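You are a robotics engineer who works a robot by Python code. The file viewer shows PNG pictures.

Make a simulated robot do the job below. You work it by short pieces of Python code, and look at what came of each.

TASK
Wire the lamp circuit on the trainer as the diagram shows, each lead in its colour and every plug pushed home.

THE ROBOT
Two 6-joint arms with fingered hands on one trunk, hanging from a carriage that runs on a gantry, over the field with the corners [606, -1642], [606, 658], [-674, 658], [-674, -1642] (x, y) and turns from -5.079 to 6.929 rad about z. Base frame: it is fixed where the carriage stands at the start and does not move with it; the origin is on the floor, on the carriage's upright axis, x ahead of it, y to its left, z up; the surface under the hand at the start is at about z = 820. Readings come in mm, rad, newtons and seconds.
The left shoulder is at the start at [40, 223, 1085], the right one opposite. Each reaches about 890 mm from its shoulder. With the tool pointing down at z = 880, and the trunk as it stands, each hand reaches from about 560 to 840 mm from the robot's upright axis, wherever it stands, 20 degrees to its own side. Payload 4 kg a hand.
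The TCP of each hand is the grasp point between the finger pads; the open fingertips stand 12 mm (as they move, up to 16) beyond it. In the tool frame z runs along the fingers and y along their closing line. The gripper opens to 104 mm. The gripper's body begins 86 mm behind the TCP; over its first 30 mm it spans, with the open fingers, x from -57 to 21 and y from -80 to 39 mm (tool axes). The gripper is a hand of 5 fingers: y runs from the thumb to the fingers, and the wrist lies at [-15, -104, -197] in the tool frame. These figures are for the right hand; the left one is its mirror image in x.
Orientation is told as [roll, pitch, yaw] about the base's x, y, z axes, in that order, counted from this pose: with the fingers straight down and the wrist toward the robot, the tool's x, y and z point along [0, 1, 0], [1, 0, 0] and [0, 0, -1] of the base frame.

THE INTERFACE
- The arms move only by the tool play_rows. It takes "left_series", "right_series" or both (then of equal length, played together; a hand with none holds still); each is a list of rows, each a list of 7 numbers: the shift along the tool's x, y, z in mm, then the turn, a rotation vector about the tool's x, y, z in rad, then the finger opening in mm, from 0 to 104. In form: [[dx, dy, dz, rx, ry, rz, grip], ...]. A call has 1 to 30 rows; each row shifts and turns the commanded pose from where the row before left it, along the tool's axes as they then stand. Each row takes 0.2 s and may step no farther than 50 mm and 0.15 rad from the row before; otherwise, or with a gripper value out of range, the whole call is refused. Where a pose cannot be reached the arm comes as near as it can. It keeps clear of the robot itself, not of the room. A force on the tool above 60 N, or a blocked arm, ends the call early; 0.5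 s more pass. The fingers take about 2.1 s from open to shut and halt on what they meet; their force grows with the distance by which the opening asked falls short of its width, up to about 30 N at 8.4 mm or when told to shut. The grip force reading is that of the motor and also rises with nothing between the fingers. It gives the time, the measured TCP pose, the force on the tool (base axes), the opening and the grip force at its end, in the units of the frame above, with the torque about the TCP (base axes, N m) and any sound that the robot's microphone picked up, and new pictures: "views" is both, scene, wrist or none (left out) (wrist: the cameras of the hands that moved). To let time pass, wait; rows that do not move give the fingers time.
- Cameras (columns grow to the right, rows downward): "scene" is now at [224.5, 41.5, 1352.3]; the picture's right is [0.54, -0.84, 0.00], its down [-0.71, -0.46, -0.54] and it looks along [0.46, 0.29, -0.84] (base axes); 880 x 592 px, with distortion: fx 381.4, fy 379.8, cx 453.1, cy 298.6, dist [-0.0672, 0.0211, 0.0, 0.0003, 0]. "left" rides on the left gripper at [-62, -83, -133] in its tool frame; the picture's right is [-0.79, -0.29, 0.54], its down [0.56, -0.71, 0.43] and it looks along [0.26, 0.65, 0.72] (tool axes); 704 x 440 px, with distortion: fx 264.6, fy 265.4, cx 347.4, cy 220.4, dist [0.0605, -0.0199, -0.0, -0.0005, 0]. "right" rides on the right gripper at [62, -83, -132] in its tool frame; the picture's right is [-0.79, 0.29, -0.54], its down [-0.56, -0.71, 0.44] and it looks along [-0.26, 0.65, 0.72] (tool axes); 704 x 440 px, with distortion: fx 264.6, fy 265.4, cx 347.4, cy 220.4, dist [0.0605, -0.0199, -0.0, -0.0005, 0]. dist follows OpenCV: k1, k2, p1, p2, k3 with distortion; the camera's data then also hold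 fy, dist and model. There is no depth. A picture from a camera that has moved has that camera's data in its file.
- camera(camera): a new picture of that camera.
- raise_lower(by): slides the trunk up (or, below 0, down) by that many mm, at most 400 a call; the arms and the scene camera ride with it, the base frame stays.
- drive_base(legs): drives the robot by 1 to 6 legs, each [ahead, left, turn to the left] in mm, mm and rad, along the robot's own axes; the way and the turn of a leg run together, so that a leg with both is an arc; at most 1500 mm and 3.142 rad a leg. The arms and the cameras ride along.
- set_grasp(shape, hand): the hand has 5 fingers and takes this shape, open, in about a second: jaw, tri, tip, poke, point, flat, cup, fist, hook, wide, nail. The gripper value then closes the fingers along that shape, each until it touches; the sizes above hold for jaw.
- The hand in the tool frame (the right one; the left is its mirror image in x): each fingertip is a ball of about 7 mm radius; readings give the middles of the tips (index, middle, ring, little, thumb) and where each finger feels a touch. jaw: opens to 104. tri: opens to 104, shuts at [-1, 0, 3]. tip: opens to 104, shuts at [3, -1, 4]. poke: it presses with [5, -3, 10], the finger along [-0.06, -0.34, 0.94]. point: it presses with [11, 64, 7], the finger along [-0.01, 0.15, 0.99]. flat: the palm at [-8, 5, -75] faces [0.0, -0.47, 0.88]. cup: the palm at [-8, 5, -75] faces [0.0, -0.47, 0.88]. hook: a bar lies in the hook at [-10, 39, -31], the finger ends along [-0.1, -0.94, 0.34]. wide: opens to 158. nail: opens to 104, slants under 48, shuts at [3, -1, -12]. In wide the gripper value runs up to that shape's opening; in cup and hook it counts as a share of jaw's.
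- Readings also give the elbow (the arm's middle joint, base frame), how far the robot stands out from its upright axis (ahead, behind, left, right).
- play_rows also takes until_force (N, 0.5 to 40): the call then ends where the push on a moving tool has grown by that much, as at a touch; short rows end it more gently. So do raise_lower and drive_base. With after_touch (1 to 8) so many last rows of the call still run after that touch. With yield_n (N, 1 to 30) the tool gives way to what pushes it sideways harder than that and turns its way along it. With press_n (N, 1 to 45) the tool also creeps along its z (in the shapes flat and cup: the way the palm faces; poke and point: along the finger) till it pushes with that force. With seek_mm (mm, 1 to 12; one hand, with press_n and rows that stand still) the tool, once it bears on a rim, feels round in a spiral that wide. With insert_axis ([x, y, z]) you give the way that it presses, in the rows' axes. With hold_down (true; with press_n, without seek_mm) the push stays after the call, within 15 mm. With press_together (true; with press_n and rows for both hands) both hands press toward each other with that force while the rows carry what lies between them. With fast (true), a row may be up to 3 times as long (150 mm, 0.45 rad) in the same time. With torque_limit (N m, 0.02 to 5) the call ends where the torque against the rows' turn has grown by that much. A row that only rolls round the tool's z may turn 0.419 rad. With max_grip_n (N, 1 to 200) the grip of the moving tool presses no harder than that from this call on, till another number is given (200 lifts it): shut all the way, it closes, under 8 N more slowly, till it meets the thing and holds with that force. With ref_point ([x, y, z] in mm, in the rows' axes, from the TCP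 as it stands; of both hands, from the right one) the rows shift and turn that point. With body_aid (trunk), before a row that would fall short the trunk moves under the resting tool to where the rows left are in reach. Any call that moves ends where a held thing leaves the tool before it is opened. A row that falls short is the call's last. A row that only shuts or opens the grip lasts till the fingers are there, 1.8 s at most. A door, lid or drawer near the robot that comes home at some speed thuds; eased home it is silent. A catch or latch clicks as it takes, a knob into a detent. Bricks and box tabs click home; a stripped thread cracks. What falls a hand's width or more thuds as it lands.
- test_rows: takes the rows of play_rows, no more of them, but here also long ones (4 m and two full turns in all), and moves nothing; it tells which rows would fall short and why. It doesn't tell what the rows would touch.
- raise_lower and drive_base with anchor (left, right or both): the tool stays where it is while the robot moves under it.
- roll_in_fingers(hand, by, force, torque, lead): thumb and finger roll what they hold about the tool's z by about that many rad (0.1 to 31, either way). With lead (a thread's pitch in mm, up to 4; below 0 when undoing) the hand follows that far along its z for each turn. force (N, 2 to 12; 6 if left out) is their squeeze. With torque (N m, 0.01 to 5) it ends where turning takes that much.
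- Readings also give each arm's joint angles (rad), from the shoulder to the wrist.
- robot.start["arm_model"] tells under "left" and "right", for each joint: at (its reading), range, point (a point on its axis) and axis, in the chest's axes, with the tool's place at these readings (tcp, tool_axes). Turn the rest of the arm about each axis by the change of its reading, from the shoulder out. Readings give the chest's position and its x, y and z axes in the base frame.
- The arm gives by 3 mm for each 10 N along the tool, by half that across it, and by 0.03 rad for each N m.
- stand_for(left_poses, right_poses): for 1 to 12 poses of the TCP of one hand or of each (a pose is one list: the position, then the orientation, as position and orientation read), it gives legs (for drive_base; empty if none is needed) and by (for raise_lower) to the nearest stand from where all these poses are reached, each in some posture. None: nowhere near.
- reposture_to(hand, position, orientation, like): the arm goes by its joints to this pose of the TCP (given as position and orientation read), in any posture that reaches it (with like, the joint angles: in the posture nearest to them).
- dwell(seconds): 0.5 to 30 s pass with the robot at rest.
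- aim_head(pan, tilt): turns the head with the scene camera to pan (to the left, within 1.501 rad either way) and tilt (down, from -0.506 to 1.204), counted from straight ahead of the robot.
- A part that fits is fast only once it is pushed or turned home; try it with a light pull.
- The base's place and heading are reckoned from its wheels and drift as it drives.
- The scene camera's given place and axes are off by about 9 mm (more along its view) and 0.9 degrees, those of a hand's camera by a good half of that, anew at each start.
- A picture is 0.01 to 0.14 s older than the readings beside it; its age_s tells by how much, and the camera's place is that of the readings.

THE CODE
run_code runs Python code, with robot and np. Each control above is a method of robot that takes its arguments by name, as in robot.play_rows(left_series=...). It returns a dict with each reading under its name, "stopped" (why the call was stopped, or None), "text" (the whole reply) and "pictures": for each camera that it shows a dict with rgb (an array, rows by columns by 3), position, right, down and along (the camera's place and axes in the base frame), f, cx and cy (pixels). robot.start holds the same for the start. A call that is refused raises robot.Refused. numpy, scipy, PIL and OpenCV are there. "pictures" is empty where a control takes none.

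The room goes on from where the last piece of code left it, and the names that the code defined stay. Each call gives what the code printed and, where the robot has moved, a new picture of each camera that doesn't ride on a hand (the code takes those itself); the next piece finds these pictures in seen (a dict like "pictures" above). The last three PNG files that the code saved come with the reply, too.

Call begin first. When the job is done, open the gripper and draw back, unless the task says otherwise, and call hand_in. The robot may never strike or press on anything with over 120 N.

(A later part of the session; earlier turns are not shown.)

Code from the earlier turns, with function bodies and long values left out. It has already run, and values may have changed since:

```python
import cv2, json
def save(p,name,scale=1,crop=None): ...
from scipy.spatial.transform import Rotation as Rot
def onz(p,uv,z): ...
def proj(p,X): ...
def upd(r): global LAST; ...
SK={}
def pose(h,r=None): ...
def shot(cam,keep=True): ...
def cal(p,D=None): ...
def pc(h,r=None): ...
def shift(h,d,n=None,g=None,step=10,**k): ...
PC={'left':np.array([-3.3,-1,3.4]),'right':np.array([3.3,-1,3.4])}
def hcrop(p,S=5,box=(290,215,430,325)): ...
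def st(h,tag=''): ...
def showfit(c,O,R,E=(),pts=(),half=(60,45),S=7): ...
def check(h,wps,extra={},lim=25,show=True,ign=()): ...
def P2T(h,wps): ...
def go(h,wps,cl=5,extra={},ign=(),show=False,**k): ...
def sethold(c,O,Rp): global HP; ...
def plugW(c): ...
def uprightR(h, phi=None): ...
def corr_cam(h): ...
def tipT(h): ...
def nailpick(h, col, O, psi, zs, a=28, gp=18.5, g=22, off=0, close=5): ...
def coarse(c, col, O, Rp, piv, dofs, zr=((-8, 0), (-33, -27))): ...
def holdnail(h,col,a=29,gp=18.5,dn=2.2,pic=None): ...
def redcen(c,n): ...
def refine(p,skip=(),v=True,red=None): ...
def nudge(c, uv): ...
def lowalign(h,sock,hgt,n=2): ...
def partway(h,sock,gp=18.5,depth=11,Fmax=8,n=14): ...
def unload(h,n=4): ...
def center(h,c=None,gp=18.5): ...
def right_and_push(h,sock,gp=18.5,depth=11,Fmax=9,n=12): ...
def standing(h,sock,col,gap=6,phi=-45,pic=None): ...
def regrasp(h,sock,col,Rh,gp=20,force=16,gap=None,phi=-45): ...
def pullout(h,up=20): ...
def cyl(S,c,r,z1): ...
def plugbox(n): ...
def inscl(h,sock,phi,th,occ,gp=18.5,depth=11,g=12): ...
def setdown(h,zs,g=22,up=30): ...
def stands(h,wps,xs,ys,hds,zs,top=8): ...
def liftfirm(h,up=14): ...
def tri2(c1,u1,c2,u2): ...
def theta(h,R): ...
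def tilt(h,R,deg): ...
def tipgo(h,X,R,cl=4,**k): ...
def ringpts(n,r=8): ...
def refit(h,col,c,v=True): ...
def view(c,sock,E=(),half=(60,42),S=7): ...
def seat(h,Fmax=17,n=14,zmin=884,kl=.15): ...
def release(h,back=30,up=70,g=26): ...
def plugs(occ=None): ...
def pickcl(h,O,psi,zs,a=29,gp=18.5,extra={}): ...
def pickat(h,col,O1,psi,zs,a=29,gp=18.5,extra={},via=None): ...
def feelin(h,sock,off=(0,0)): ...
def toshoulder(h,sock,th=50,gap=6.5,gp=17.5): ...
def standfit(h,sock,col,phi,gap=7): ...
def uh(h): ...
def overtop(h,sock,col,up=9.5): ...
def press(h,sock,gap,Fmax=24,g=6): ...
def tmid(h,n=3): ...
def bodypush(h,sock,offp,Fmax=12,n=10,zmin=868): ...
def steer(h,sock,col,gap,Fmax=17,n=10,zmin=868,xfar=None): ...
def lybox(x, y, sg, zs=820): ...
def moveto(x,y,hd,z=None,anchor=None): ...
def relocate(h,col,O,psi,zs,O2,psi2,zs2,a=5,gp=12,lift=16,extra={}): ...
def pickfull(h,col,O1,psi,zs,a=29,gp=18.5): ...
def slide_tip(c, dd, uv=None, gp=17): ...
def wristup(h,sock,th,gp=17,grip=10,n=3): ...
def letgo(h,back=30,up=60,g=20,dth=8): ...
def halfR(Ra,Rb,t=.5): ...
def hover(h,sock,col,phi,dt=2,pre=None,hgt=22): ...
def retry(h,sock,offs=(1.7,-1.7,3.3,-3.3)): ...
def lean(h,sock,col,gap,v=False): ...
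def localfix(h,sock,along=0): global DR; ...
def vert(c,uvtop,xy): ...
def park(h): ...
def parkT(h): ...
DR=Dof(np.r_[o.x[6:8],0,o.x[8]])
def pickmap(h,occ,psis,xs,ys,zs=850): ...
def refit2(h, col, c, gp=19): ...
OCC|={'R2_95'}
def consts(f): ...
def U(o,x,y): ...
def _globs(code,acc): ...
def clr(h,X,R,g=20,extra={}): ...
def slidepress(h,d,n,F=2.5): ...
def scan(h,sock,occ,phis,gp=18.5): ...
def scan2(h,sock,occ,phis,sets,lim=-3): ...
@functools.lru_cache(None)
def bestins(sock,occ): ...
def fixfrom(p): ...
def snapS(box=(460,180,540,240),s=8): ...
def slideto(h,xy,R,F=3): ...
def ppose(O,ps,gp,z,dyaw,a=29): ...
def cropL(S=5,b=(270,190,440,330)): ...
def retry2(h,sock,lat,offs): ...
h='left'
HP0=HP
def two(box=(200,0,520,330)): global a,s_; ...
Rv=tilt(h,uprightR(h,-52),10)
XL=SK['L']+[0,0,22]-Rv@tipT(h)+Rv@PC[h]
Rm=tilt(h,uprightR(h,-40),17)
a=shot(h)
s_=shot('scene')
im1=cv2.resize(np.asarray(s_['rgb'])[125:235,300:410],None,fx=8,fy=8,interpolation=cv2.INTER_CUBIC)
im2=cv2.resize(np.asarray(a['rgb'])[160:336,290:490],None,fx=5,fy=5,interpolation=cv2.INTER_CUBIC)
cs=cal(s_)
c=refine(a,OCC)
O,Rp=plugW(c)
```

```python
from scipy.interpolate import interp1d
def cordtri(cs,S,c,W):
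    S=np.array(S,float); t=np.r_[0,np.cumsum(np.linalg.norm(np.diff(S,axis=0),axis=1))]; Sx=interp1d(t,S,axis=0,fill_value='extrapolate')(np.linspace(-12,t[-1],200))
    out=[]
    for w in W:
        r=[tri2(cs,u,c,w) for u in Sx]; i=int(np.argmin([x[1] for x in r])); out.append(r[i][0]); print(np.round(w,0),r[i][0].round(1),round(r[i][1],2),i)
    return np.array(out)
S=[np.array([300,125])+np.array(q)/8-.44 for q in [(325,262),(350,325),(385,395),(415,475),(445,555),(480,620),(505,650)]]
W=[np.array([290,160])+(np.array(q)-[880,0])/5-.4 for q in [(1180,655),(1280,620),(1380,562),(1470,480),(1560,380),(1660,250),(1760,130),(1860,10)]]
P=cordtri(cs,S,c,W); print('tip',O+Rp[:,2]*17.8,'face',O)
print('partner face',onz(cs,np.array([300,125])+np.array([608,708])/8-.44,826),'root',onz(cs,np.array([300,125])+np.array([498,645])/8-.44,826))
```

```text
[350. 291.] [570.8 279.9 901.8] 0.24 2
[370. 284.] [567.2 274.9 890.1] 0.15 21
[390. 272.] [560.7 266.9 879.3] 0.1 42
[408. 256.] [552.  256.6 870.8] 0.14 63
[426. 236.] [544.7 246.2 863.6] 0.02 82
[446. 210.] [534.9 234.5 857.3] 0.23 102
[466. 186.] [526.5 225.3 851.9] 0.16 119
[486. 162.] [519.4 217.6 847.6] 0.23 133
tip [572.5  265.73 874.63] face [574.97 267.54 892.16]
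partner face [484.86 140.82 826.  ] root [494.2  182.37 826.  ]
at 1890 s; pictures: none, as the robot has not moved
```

```python
HPb=HP
O,Rp,E=refit2(h,'r',c,19)
uv=proj(c,O)[0].astype(int)
save(np.hstack([showfit(c,O,Rp,E,(),(50,35),9),hcrop(a,9,(uv[0]-50,uv[1]-35,uv[0]+50,uv[1]+35))]),'a.png')
print(O,Rp[:,2],'gp %.1f'%((O-pc(h))@Rp[:,2]), theta(h,uprightR(h,-52)),'tip',O+Rp[:,2]*17.8, proj(c,O+Rp[:,2]*17.8))
print('axis pt at pinch',O-Rp[:,2]*19,'tmid',tmid(h))
```

```text
fit d [-0.63 -0.01  0.76] [10.02  5.11 34.83] sd [0.15 0.05 0.29] [2.47 1.09 1.42] n [82] med 0.19
pivot since pick 0.4 (minus: toward the hand)
[578.24 268.58 891.23] [ 0.06 -0.06 -1.  ] gp 18.5 29.332059412451763 tip [579.39 267.43 873.5 ] [[396.87 265.76]]
axis pt at pinch [577.02 269.8  910.15] tmid [576.78 270.57 909.3 ]
at 1892 s; pictures: scene, a.png
```

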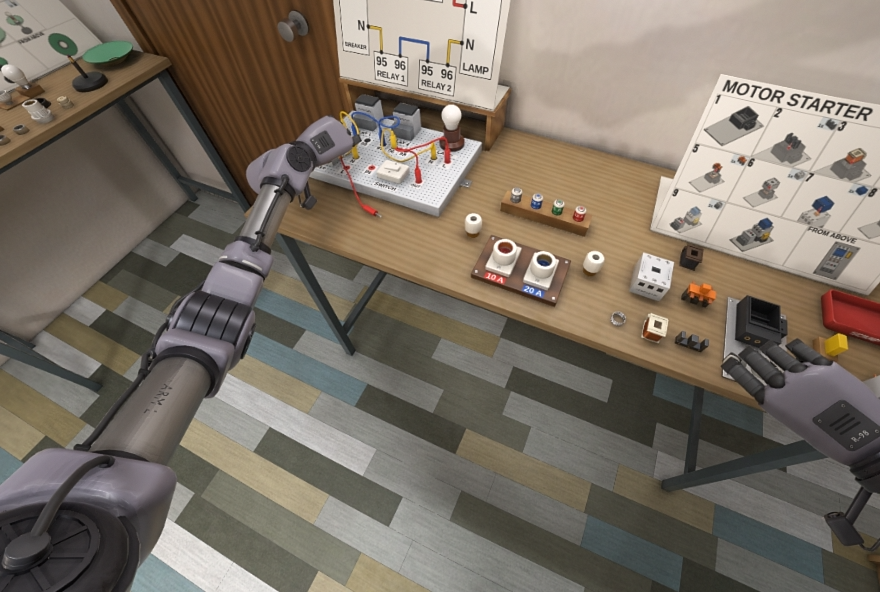

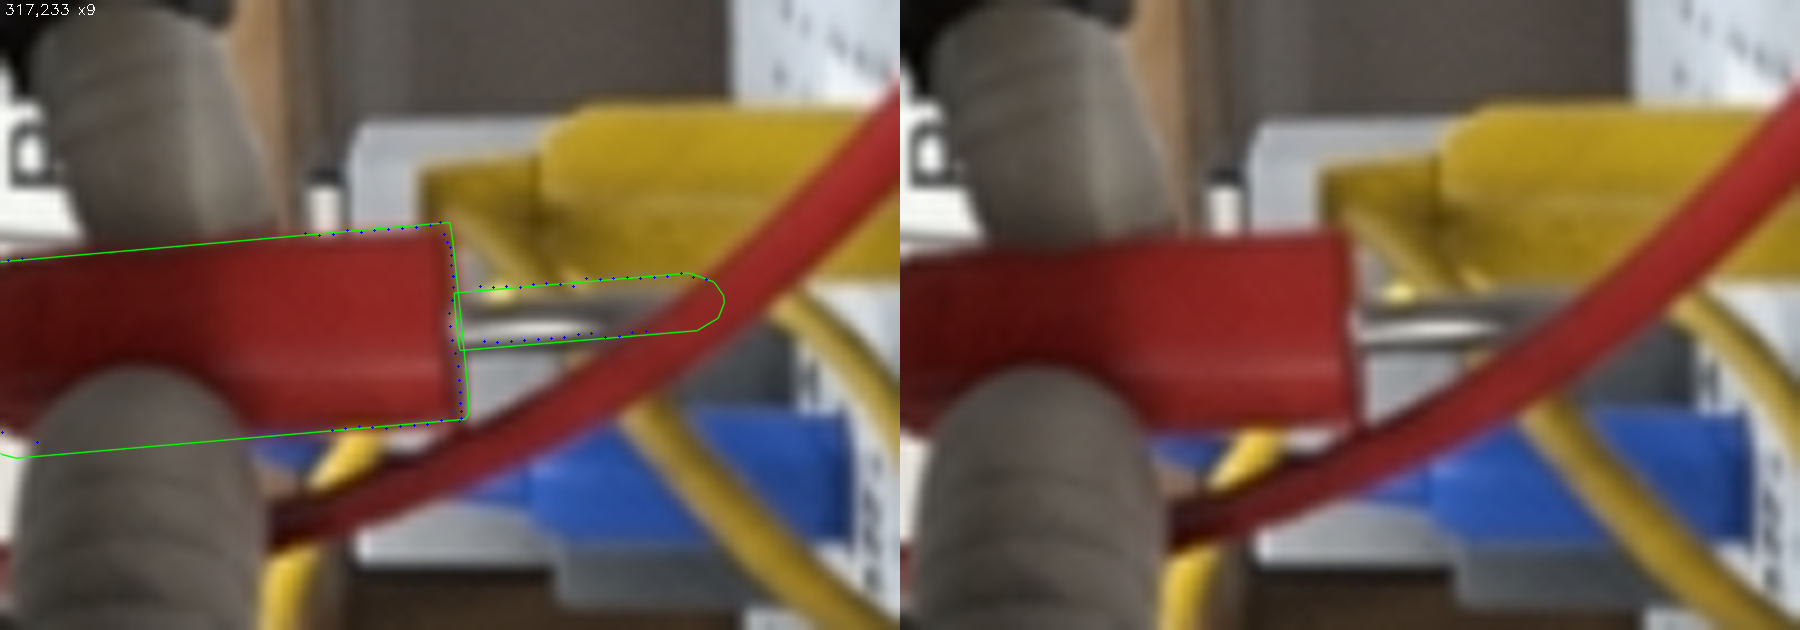

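```python
HP=HP0; O,Rp=plugW(c); u=uh(h); piv=O-Rp[:,2]*19.3; best_=None
for ang in np.arange(-15,15.1,.5):
    Rr=Rot.from_rotvec(u*np.radians(ang)).as_matrix()@Rp; t=piv+Rr[:,2]*(19.3+17.8); e=abs(proj(c,t)[0][1]-267.3)
    if best_ is None or e<best_[0]: best_=(e,ang,Rr,t)
e,ang,Rr,t=best_; print(e,ang,t,Rr[:,2],proj(c,t),proj(c,piv+Rr[:,2]*19.3),piv)
sethold(c,piv+Rr[:,2]*19.3,Rr)
O,Rp=plugW(c); save(showfit(c,O,Rp,(),(),(50,35),9),'b.png')
print(theta(h,uprightR(h,-52)))
```

```text
0.08838007421491056 -9.0 [572.54 266.94 874.22] [-0.14 -0.06 -0.99] [[396.84 267.39]] [[366.29 268.5 ]] [577.9  269.24 910.86]
19.353123797982825
at 1892 s; pictures: b.png
```

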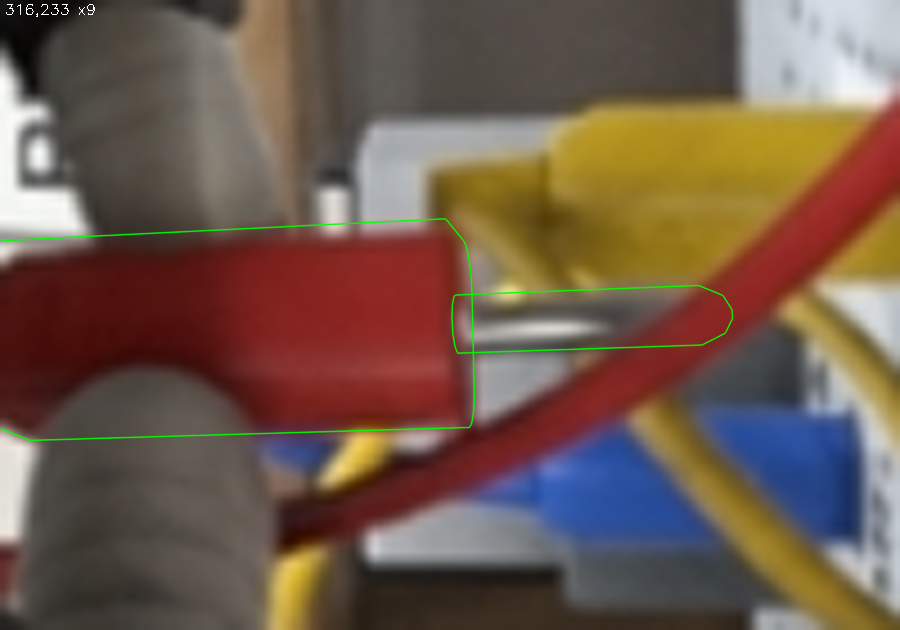

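```python
O,Rp=plugW(c); t=O+Rp[:,2]*17.8
shift(h,(SK['L']+[0,0,11]-t),step=3); upd(robot.dwell(seconds=.5))
dz=feelin(h,'L')
save(cropL(6,(310,210,460,320)),'b.png')
```

```text
tip-socket [-0.87  0.93 10.14]
tip-socket [-2.2   0.42  4.26]
tip-socket [ 1.82 -0.48  4.68]
tip-socket [-0.42 -0.46  4.47]
 pc [577.58 267.94 887.76] F [-0.2  0.  -0.1] g 4.3 18.1 tips [[583.1, 261.1, 888.2], [570.8, 279.6, 888.5]] touch [(0, [582.4, 264.8, 886.9]), (4, [575.0, 275.2, 887.3])] stopped in row 8 (left hand): the force on the tool changed by as much as was asked; the commanded pose now lies on the row's line, as far along as the tool got 
after: tip-socket [ 1.32 -0.51  0.9 ]
at 1899 s; pictures: scene, a.png, b.png
```

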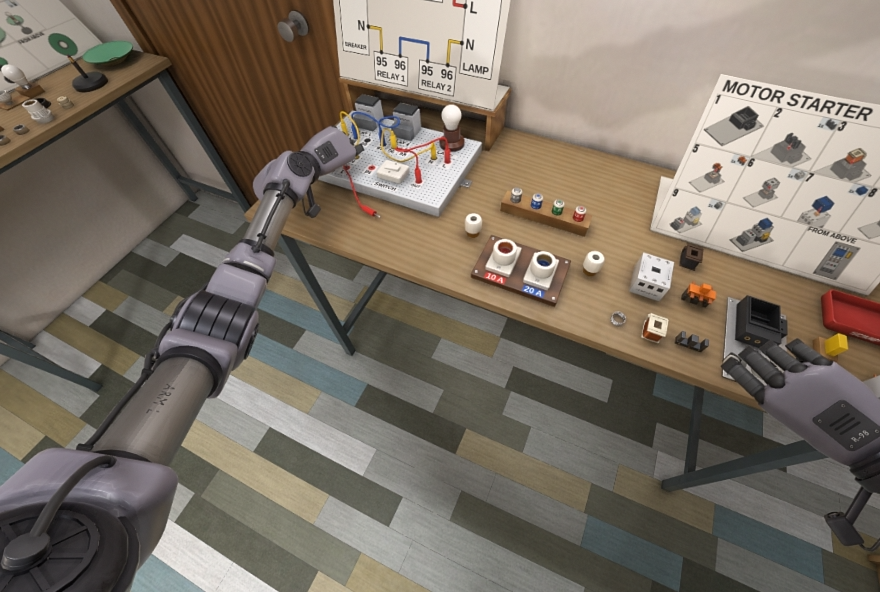

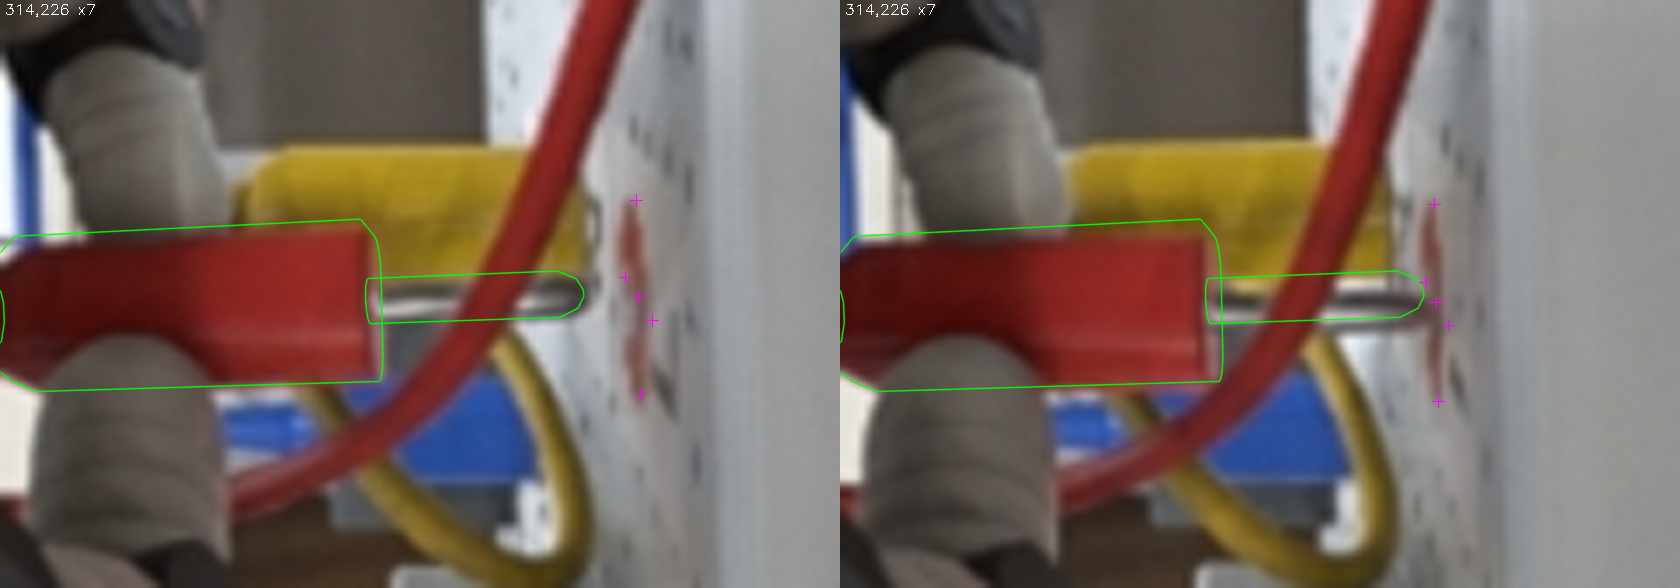

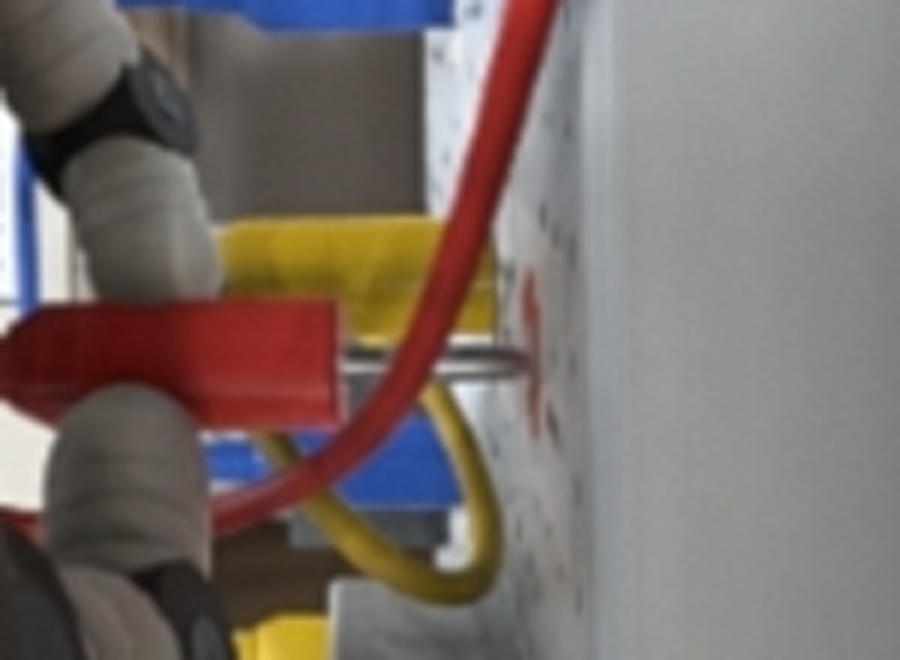

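```python
ims=[]
for i in range(4):
    s_=shot('scene'); ims.append(np.asarray(s_['rgb']).astype(float))
im=np.mean(ims,0).astype(np.uint8); cs=cal(s_)
im1=cv2.resize(im[145:190,325:385],None,fx=16,fy=16,interpolation=cv2.INTER_CUBIC)
print((proj(cs,SK['L'])-[325,145]+.5)*16,(proj(cs,SK['IN'])-[325,145]+.5)*16)
a=shot(h); im2=cv2.resize(np.asarray(a['rgb'])[235:295,340:415],None,fx=12,fy=12,interpolation=cv2.INTER_CUBIC)
save(np.hstack([im1,im2]),'a.png'); print(cal(a)['position'], pc(h))
```

```text
[[355.97 357.22]] [[759.21 360.25]]
[418.79 232.42 866.51] [577.58 267.94 887.76]
at 1899 s; pictures: a.png
```

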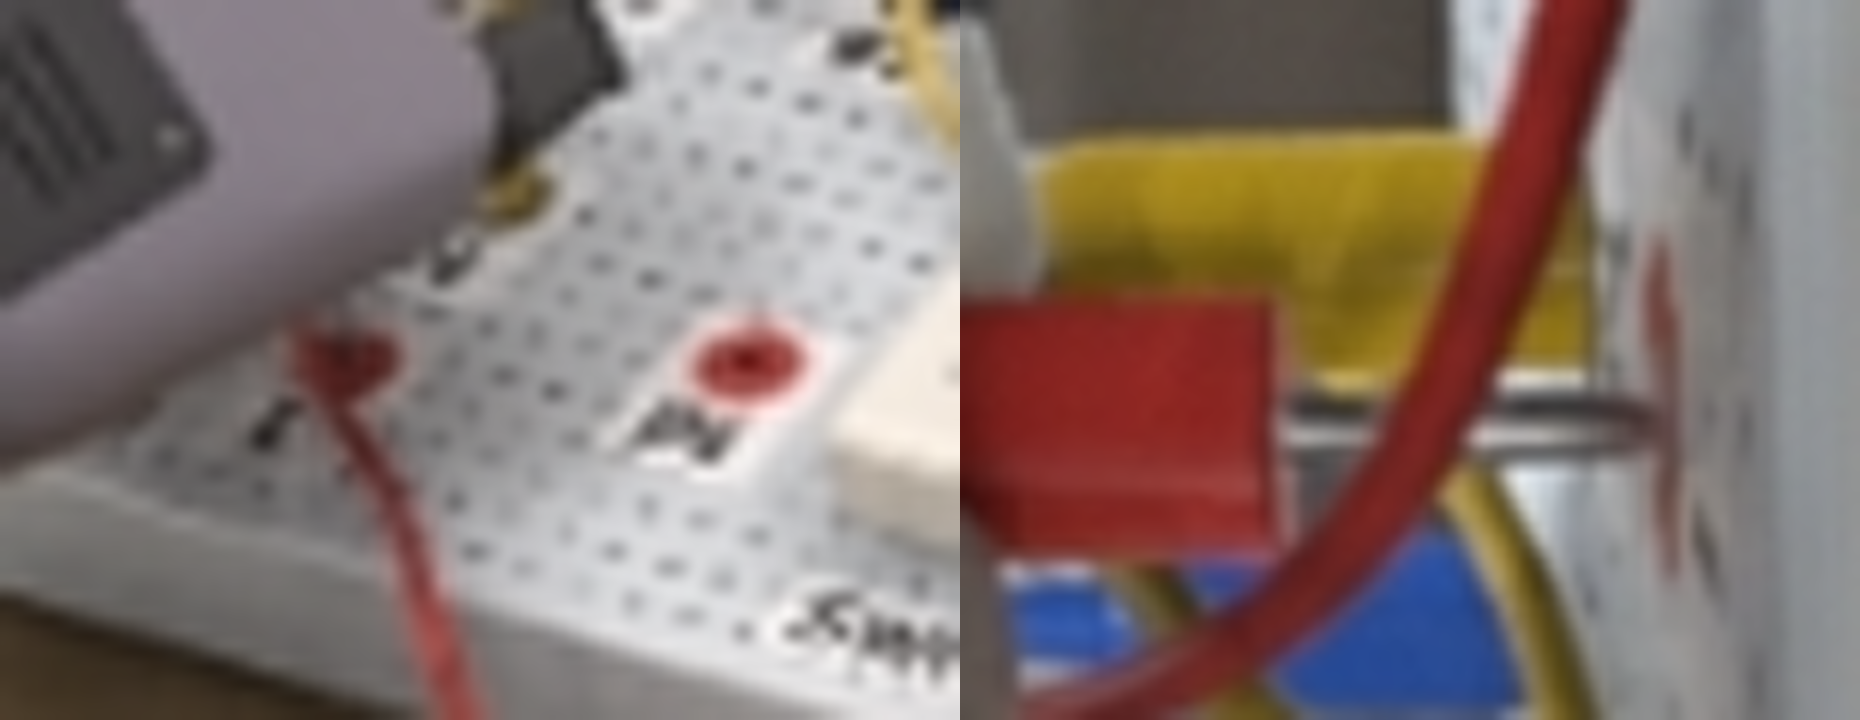

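```python
def dab(d,lift=4,depth=8.5):
    shift(h,[0,0,lift],step=2); upd(robot.dwell(seconds=.5))
    shift(h,[d[0],d[1],0],step=2); upd(robot.dwell(seconds=.5)); print('before',pc(h))
    i1=cropL(10,(345,238,425,298))
    r=shift(h,(0,0,-depth),step=.8,until_force=2.5); upd(robot.dwell(seconds=.5)); print(r['stopped']); st(h)
    i2=cropL(10,(345,238,425,298)); save(np.hstack([i1,i2]),'a.png')
dab((-2.9,-1.6))
```

```text
before [572.66 266.06 890.23]
None
 pc [572.88 265.44 883.56] F [-0.46  0.15  1.48] g 4.3 13.2 tips [[578.4, 258.6, 884.0], [566.1, 277.1, 884.3]] touch [(0, [576.7, 262.4, 883.3]), (4, [570.1, 271.9, 883.0])]
at 1904 s; pictures: scene, a.png
```

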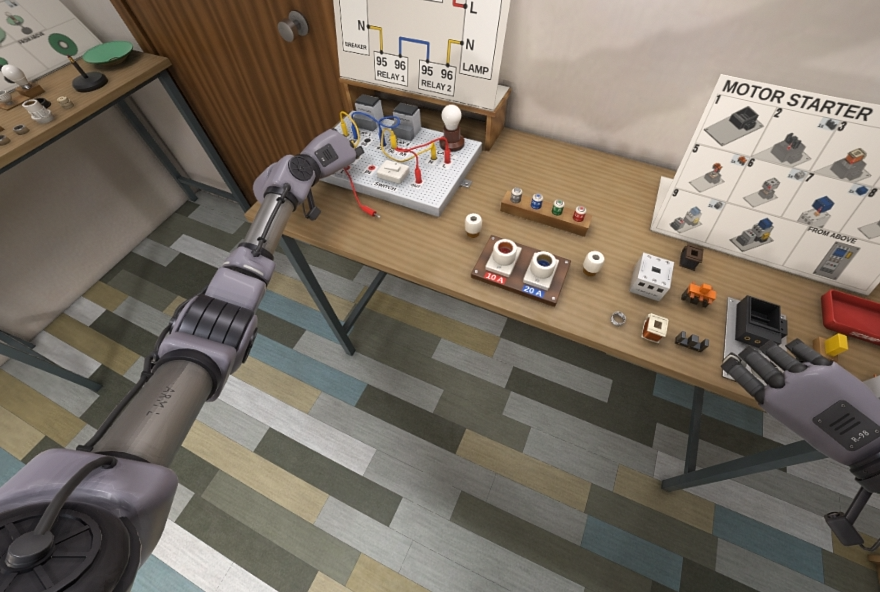

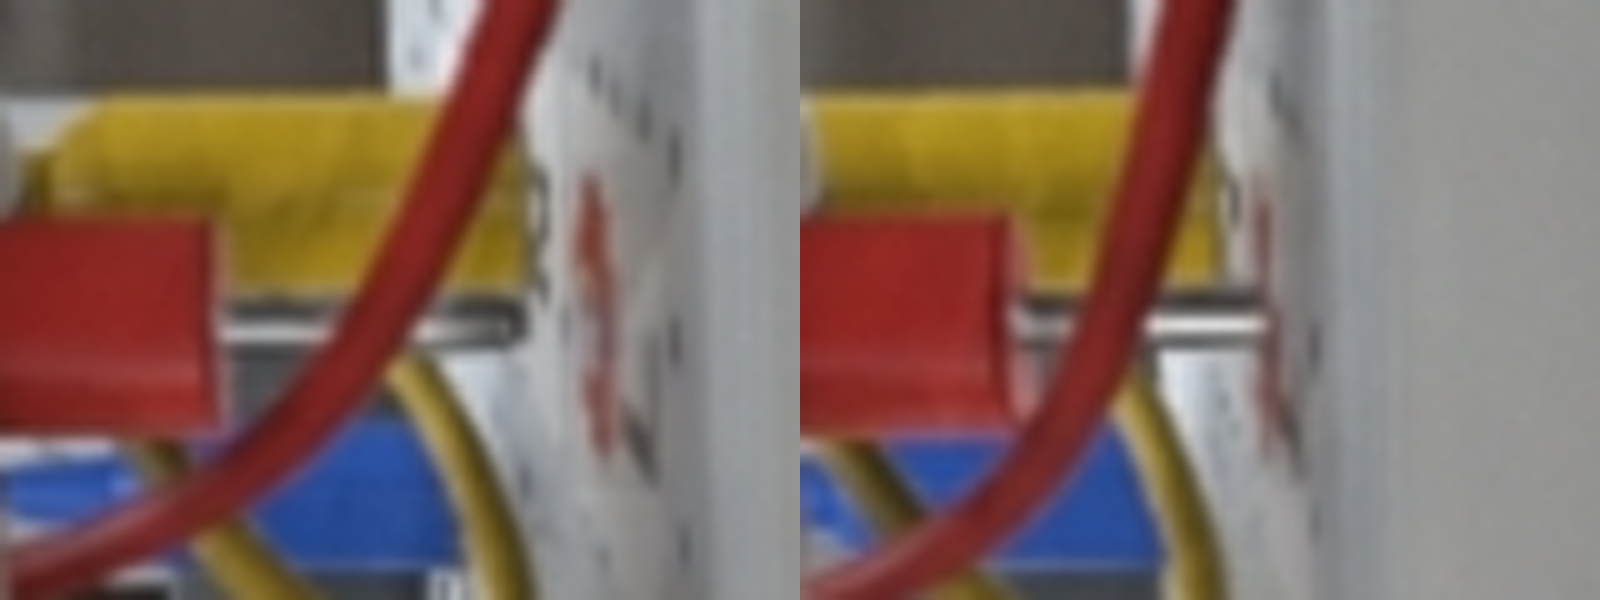

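```python
DR[1]=DR[1]+np.array([1.3,-.25,0])
c=corr_cam(h); O,Rp=plugW(c); piv=O-Rp[:,2]*19.3; print('pivot',piv-SK['L'],'tmid',tmid(h)-SK['L'])
wristup(h,'L',36,gp=19.3,grip=14)
e,gap,inf=lean(h,'L','r',10); print(e,gap)
save(np.hstack([showfit(inf[0],inf[1],inf[2],inf[3],ringpts('L'),(65,45)),cropL(7,(310,225,440,315))]),'a.png'); st(h)
```

```text
pivot [ 3.89  0.83 33.46] tmid [ 3.76  1.06 32.88]
   [-0.1  0.4 32.5] th 31 [1.  0.5 2. ] 3.9 
   [ 1.   0.4 31.8] th 34 [ 1.6 -0.6  3.7] 4.2 
   [-0.8  0.2 28.1] th 36 [1.8 0.6 2.5] 4.3 
2.0245902330425585 8.873688882841975
 pc [570.19 263.52 877.1 ] F [ 2.04 -0.53  1.59] g 2.8 30.2 tips [[575.9, 256.3, 875.9], [565.0, 274.0, 880.9]] touch [(0, [574.9, 261.8, 875.7]), (4, [568.6, 270.0, 878.2])]
at 1912 s; pictures: scene, a.png
```

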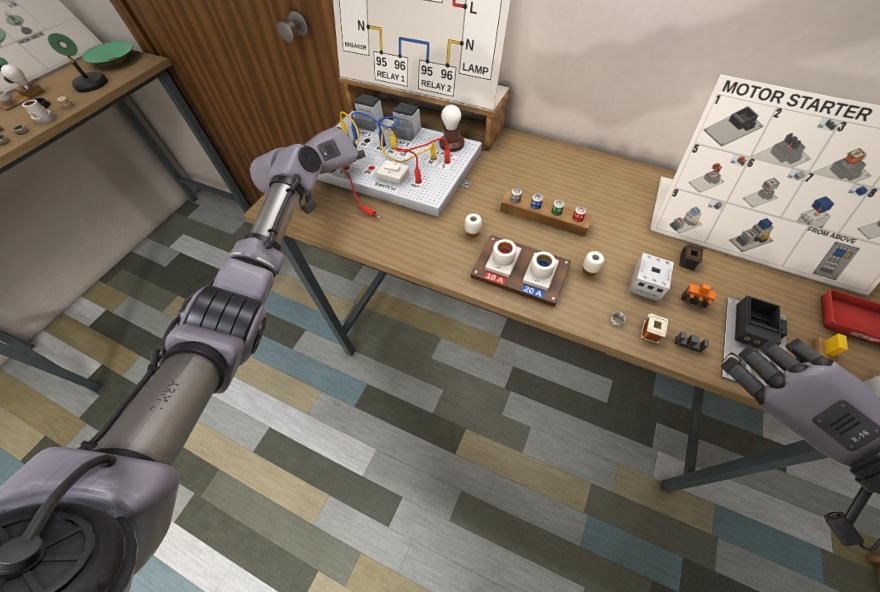

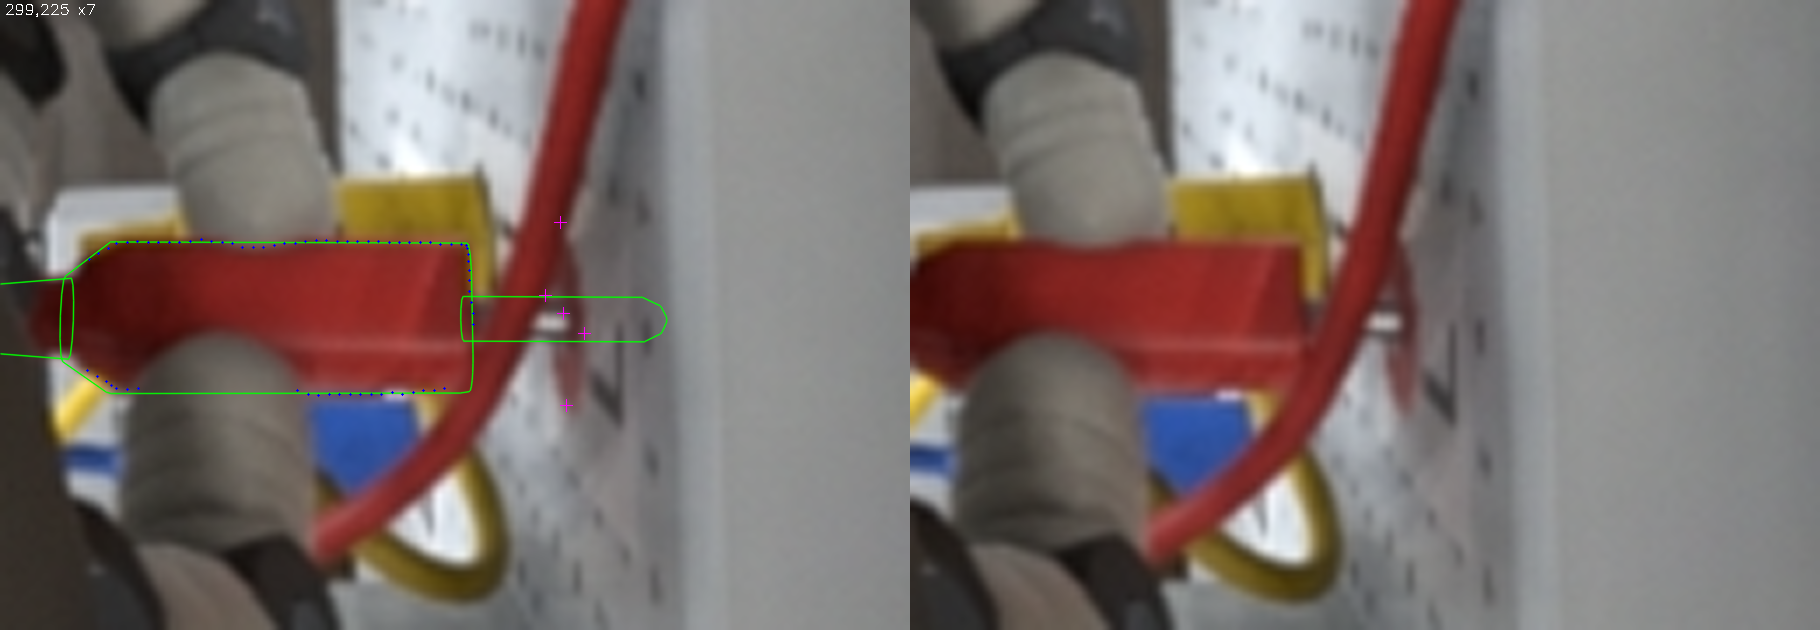

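```python
a=shot(h); s_=shot('scene'); cs=cal(s_); c=cal(a)
im1=cv2.resize(np.asarray(s_['rgb'])[145:225,320:400],None,fx=11,fy=11,interpolation=cv2.INTER_CUBIC)
im2=cv2.resize(np.asarray(a['rgb'])[100:320,270:490],None,fx=4,fy=4,interpolation=cv2.INTER_CUBIC)
save(np.hstack([im1,im2]),'a.png'); print((proj(cs,SK['L'])-[320,145]+.5)*11)
```

```text
[[293.63 250.56]]
at 1912 s; pictures: a.png
```

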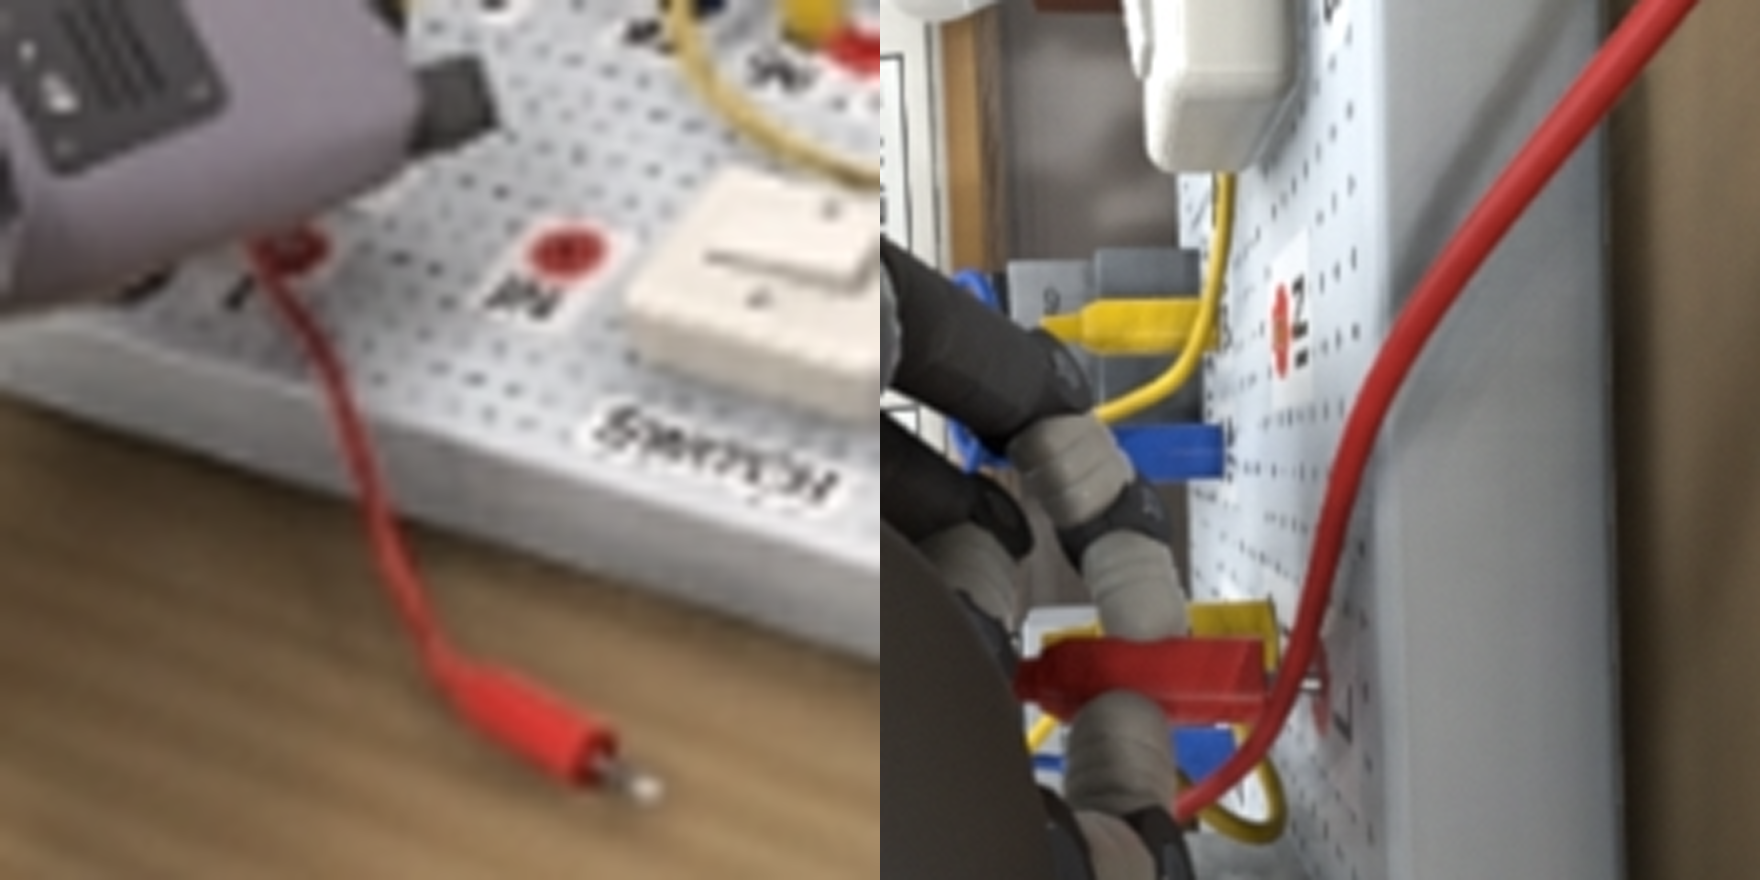

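```python
S=[np.array([320,145])+np.array(q)/11-.45 for q in [(250,245),(272,282),(305,325),(335,385),(360,460),(385,550),(420,630)]]
W=[np.array([270,100])+(np.array(q)-[880,0])/4-.38 for q in [(1245,765),(1275,720),(1295,675),(1315,600),(1335,510),(1375,400),(1440,285),(1530,180)]]
P=cordtri(cs,S,c,W); print(np.linalg.norm((P-SK['L'])[:,:2],axis=1).round(1))
```

```text
[361. 291.] [567.  277.4 862.5] 0.08 29
[368. 280.] [562.1 269.6 858.5] 0.16 45
[373. 268.] [557.1 262.2 856.3] 0.14 58
[378. 250.] [550.2 251.  854.7] 0.19 75
[383. 227.] [541.  238.6 853.7] 0.13 94
[393. 200.] [529.5 225.7 851.4] 0.07 117
[410. 171.] [518.2 214.7 847.3] 0.14 141
[432. 145.] [509.3 206.5 841.5] 0.08 163
[12.   9.6 14.4 25.6 40.6 57.9 73.7 85.7]
at 1912 s; pictures: none, as the robot has not moved
```

```python
heard,gap,im=steer(h,'L','r',gap,Fmax=15,n=16,zmin=862)
print(heard,gap); st(h)
save(np.hstack([im,cropL(7,(300,225,430,315))]),'a.png')
```

```text
lean 3.3 gap 8.3 -> [-0.8 -1.5 27. ] Fu 4.8 Ffar -0.1 Fz 0.4 2.5 29.9 
  lean 1.5 gap 8.7 -> [-1.1 -1.3 27. ] Fu 5.3 Ffar 0.5 Fz 1.8 2.5 29.8 
  lean 1.4 gap 9.2 -> [-1.1 -1.4 26. ] Fu 6.2 Ffar 0.2 Fz 2.4 2.5 29.9 
  lean 1.2 gap 10.5 -> [-1.7 -0.2 26.6] Fu 7.1 Ffar -0.3 Fz 3.6 2.5 30.4 
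  lean 1.2 gap 8.0 -> [-0.6 -0.8 25.6] Fu 7.4 Ffar 0.9 Fz 4.0 2.5 30.1 
  lean 0.9 gap 6.5 -> [-2.5  0.4 23.7] Fu 8.5 Ffar -2.4 Fz 7.2 3.0 29.8 
  lean -0.8 gap 6.1 -> [-2.5  0.2 23.4] Fu 7.8 Ffar -1.3 Fz 8.7 3.0 30.2 
  lean -0.6 gap 6.1 -> [-2.8 -1.8 23. ] Fu 7.1 Ffar 0.1 Fz 7.8 3.0 30.7 
  lean 0.2 gap 5.8 -> [-2.6 -1.6 22.6] Fu 7.4 Ffar -1.8 Fz 10.1 2.6 30.5 
  lean -0.1 gap 5.6 -> [-2.1 -1.1 21.2] Fu 8.2 Ffar -0.5 Fz 11.3 2.6 30.2 
  lean 0.3 gap 4.6 -> [-3. -1. 20.] Fu 7.9 Ffar -1.2 Fz 12.9 2.9 29.7 
  lean -0.1 gap 3.0 -> [-2.5 -2.1 18. ] Fu 7.7 Ffar 0.5 Fz 8.6 3.1 30.2 ['heard: snap']
  lean -0.1 gap -0.2 -> [-2.5 -2.  17.9] Fu 7.9 Ffar 0.8 Fz 10.5 3.1 30.1 
end lean -0.2 gap -0.3
['heard: snap'] -0.27194875307839084
 pc [568.44 264.05 868.22] F [ 5.47 -5.69 10.52] g 3.1 30.1 tips [[574.8, 255.9, 866.5], [562.8, 273.3, 872.3]] touch [(0, [573.5, 260.5, 867.2]), (4, [566.4, 269.4, 872.7])]
at 1926 s; pictures: scene, a.png
```

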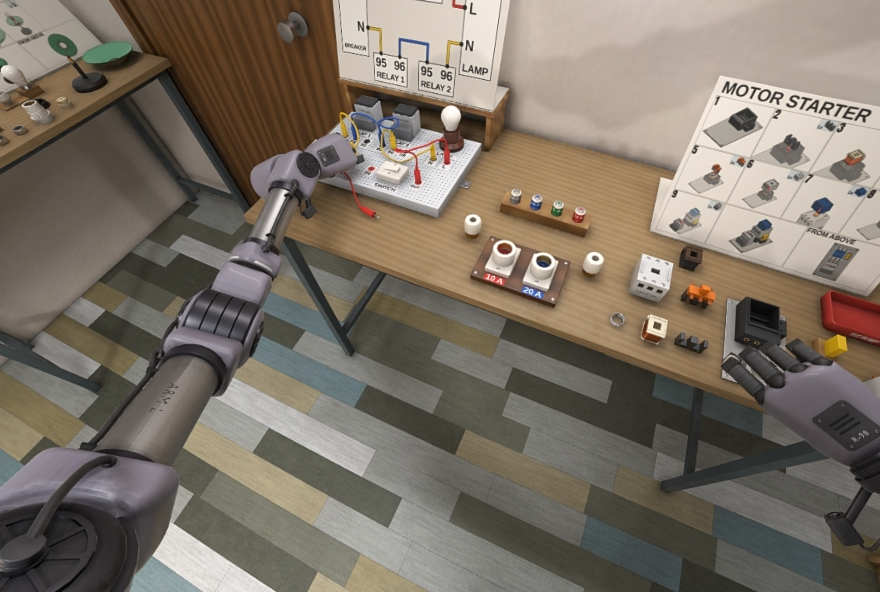

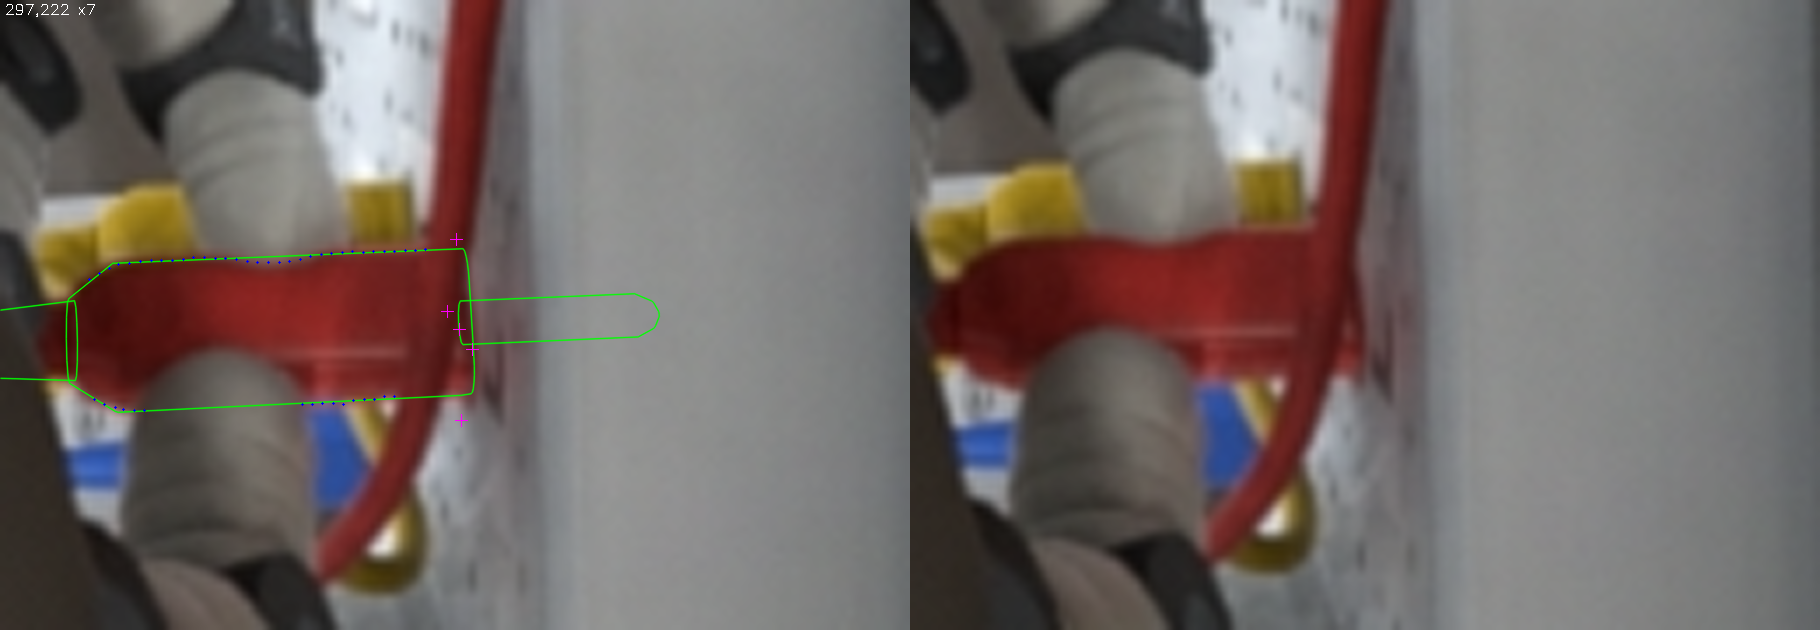

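```python
R=pose(h)[1]; bk=-np.cross([0,0,1],uh(h)); X=pc(h)+[1,-1,3]
print(clr(h,X,R,19),clr(h,X+bk*6+[0,0,5],R,19),clr(h,X+bk*30+[0,0,19],tilt(h,R,8),19),clr(h,X+bk*30+[0,0,60],tilt(h,R,8),19))
letgo(h,back=32,up=70,g=19,dth=8)
OCC.add('L')
two((230,80,470,328))
```

```text
{'board': 11, 'brk': 14, 'yloop': 16, 'pN': 19, 'brk2': 24} {'board': 16, 'brk': 20, 'yloop': 22, 'pN': 25} {} {}
open pc [567.18 263.6  869.07] F [-0.34 -0.33  0.96] g 19.2 0.1 tips [[579.3, 250.0, 870.0], [556.4, 277.0, 867.3]] touch None  
1 pc [562.51 260.21 866.56] F [ 0.52 -0.17  0.26] g 19.2 0.1 tips [[574.6, 246.6, 867.4], [551.7, 273.6, 864.8]] touch None  
away [] pc [539.88 245.67 951.08] F [ 0.4 -0.1  0.6] g 19.2 0.1 tips [[552.0, 232.1, 951.6], [528.9, 258.9, 949.6]] touch None
at 1939 s; pictures: scene, a.png
```

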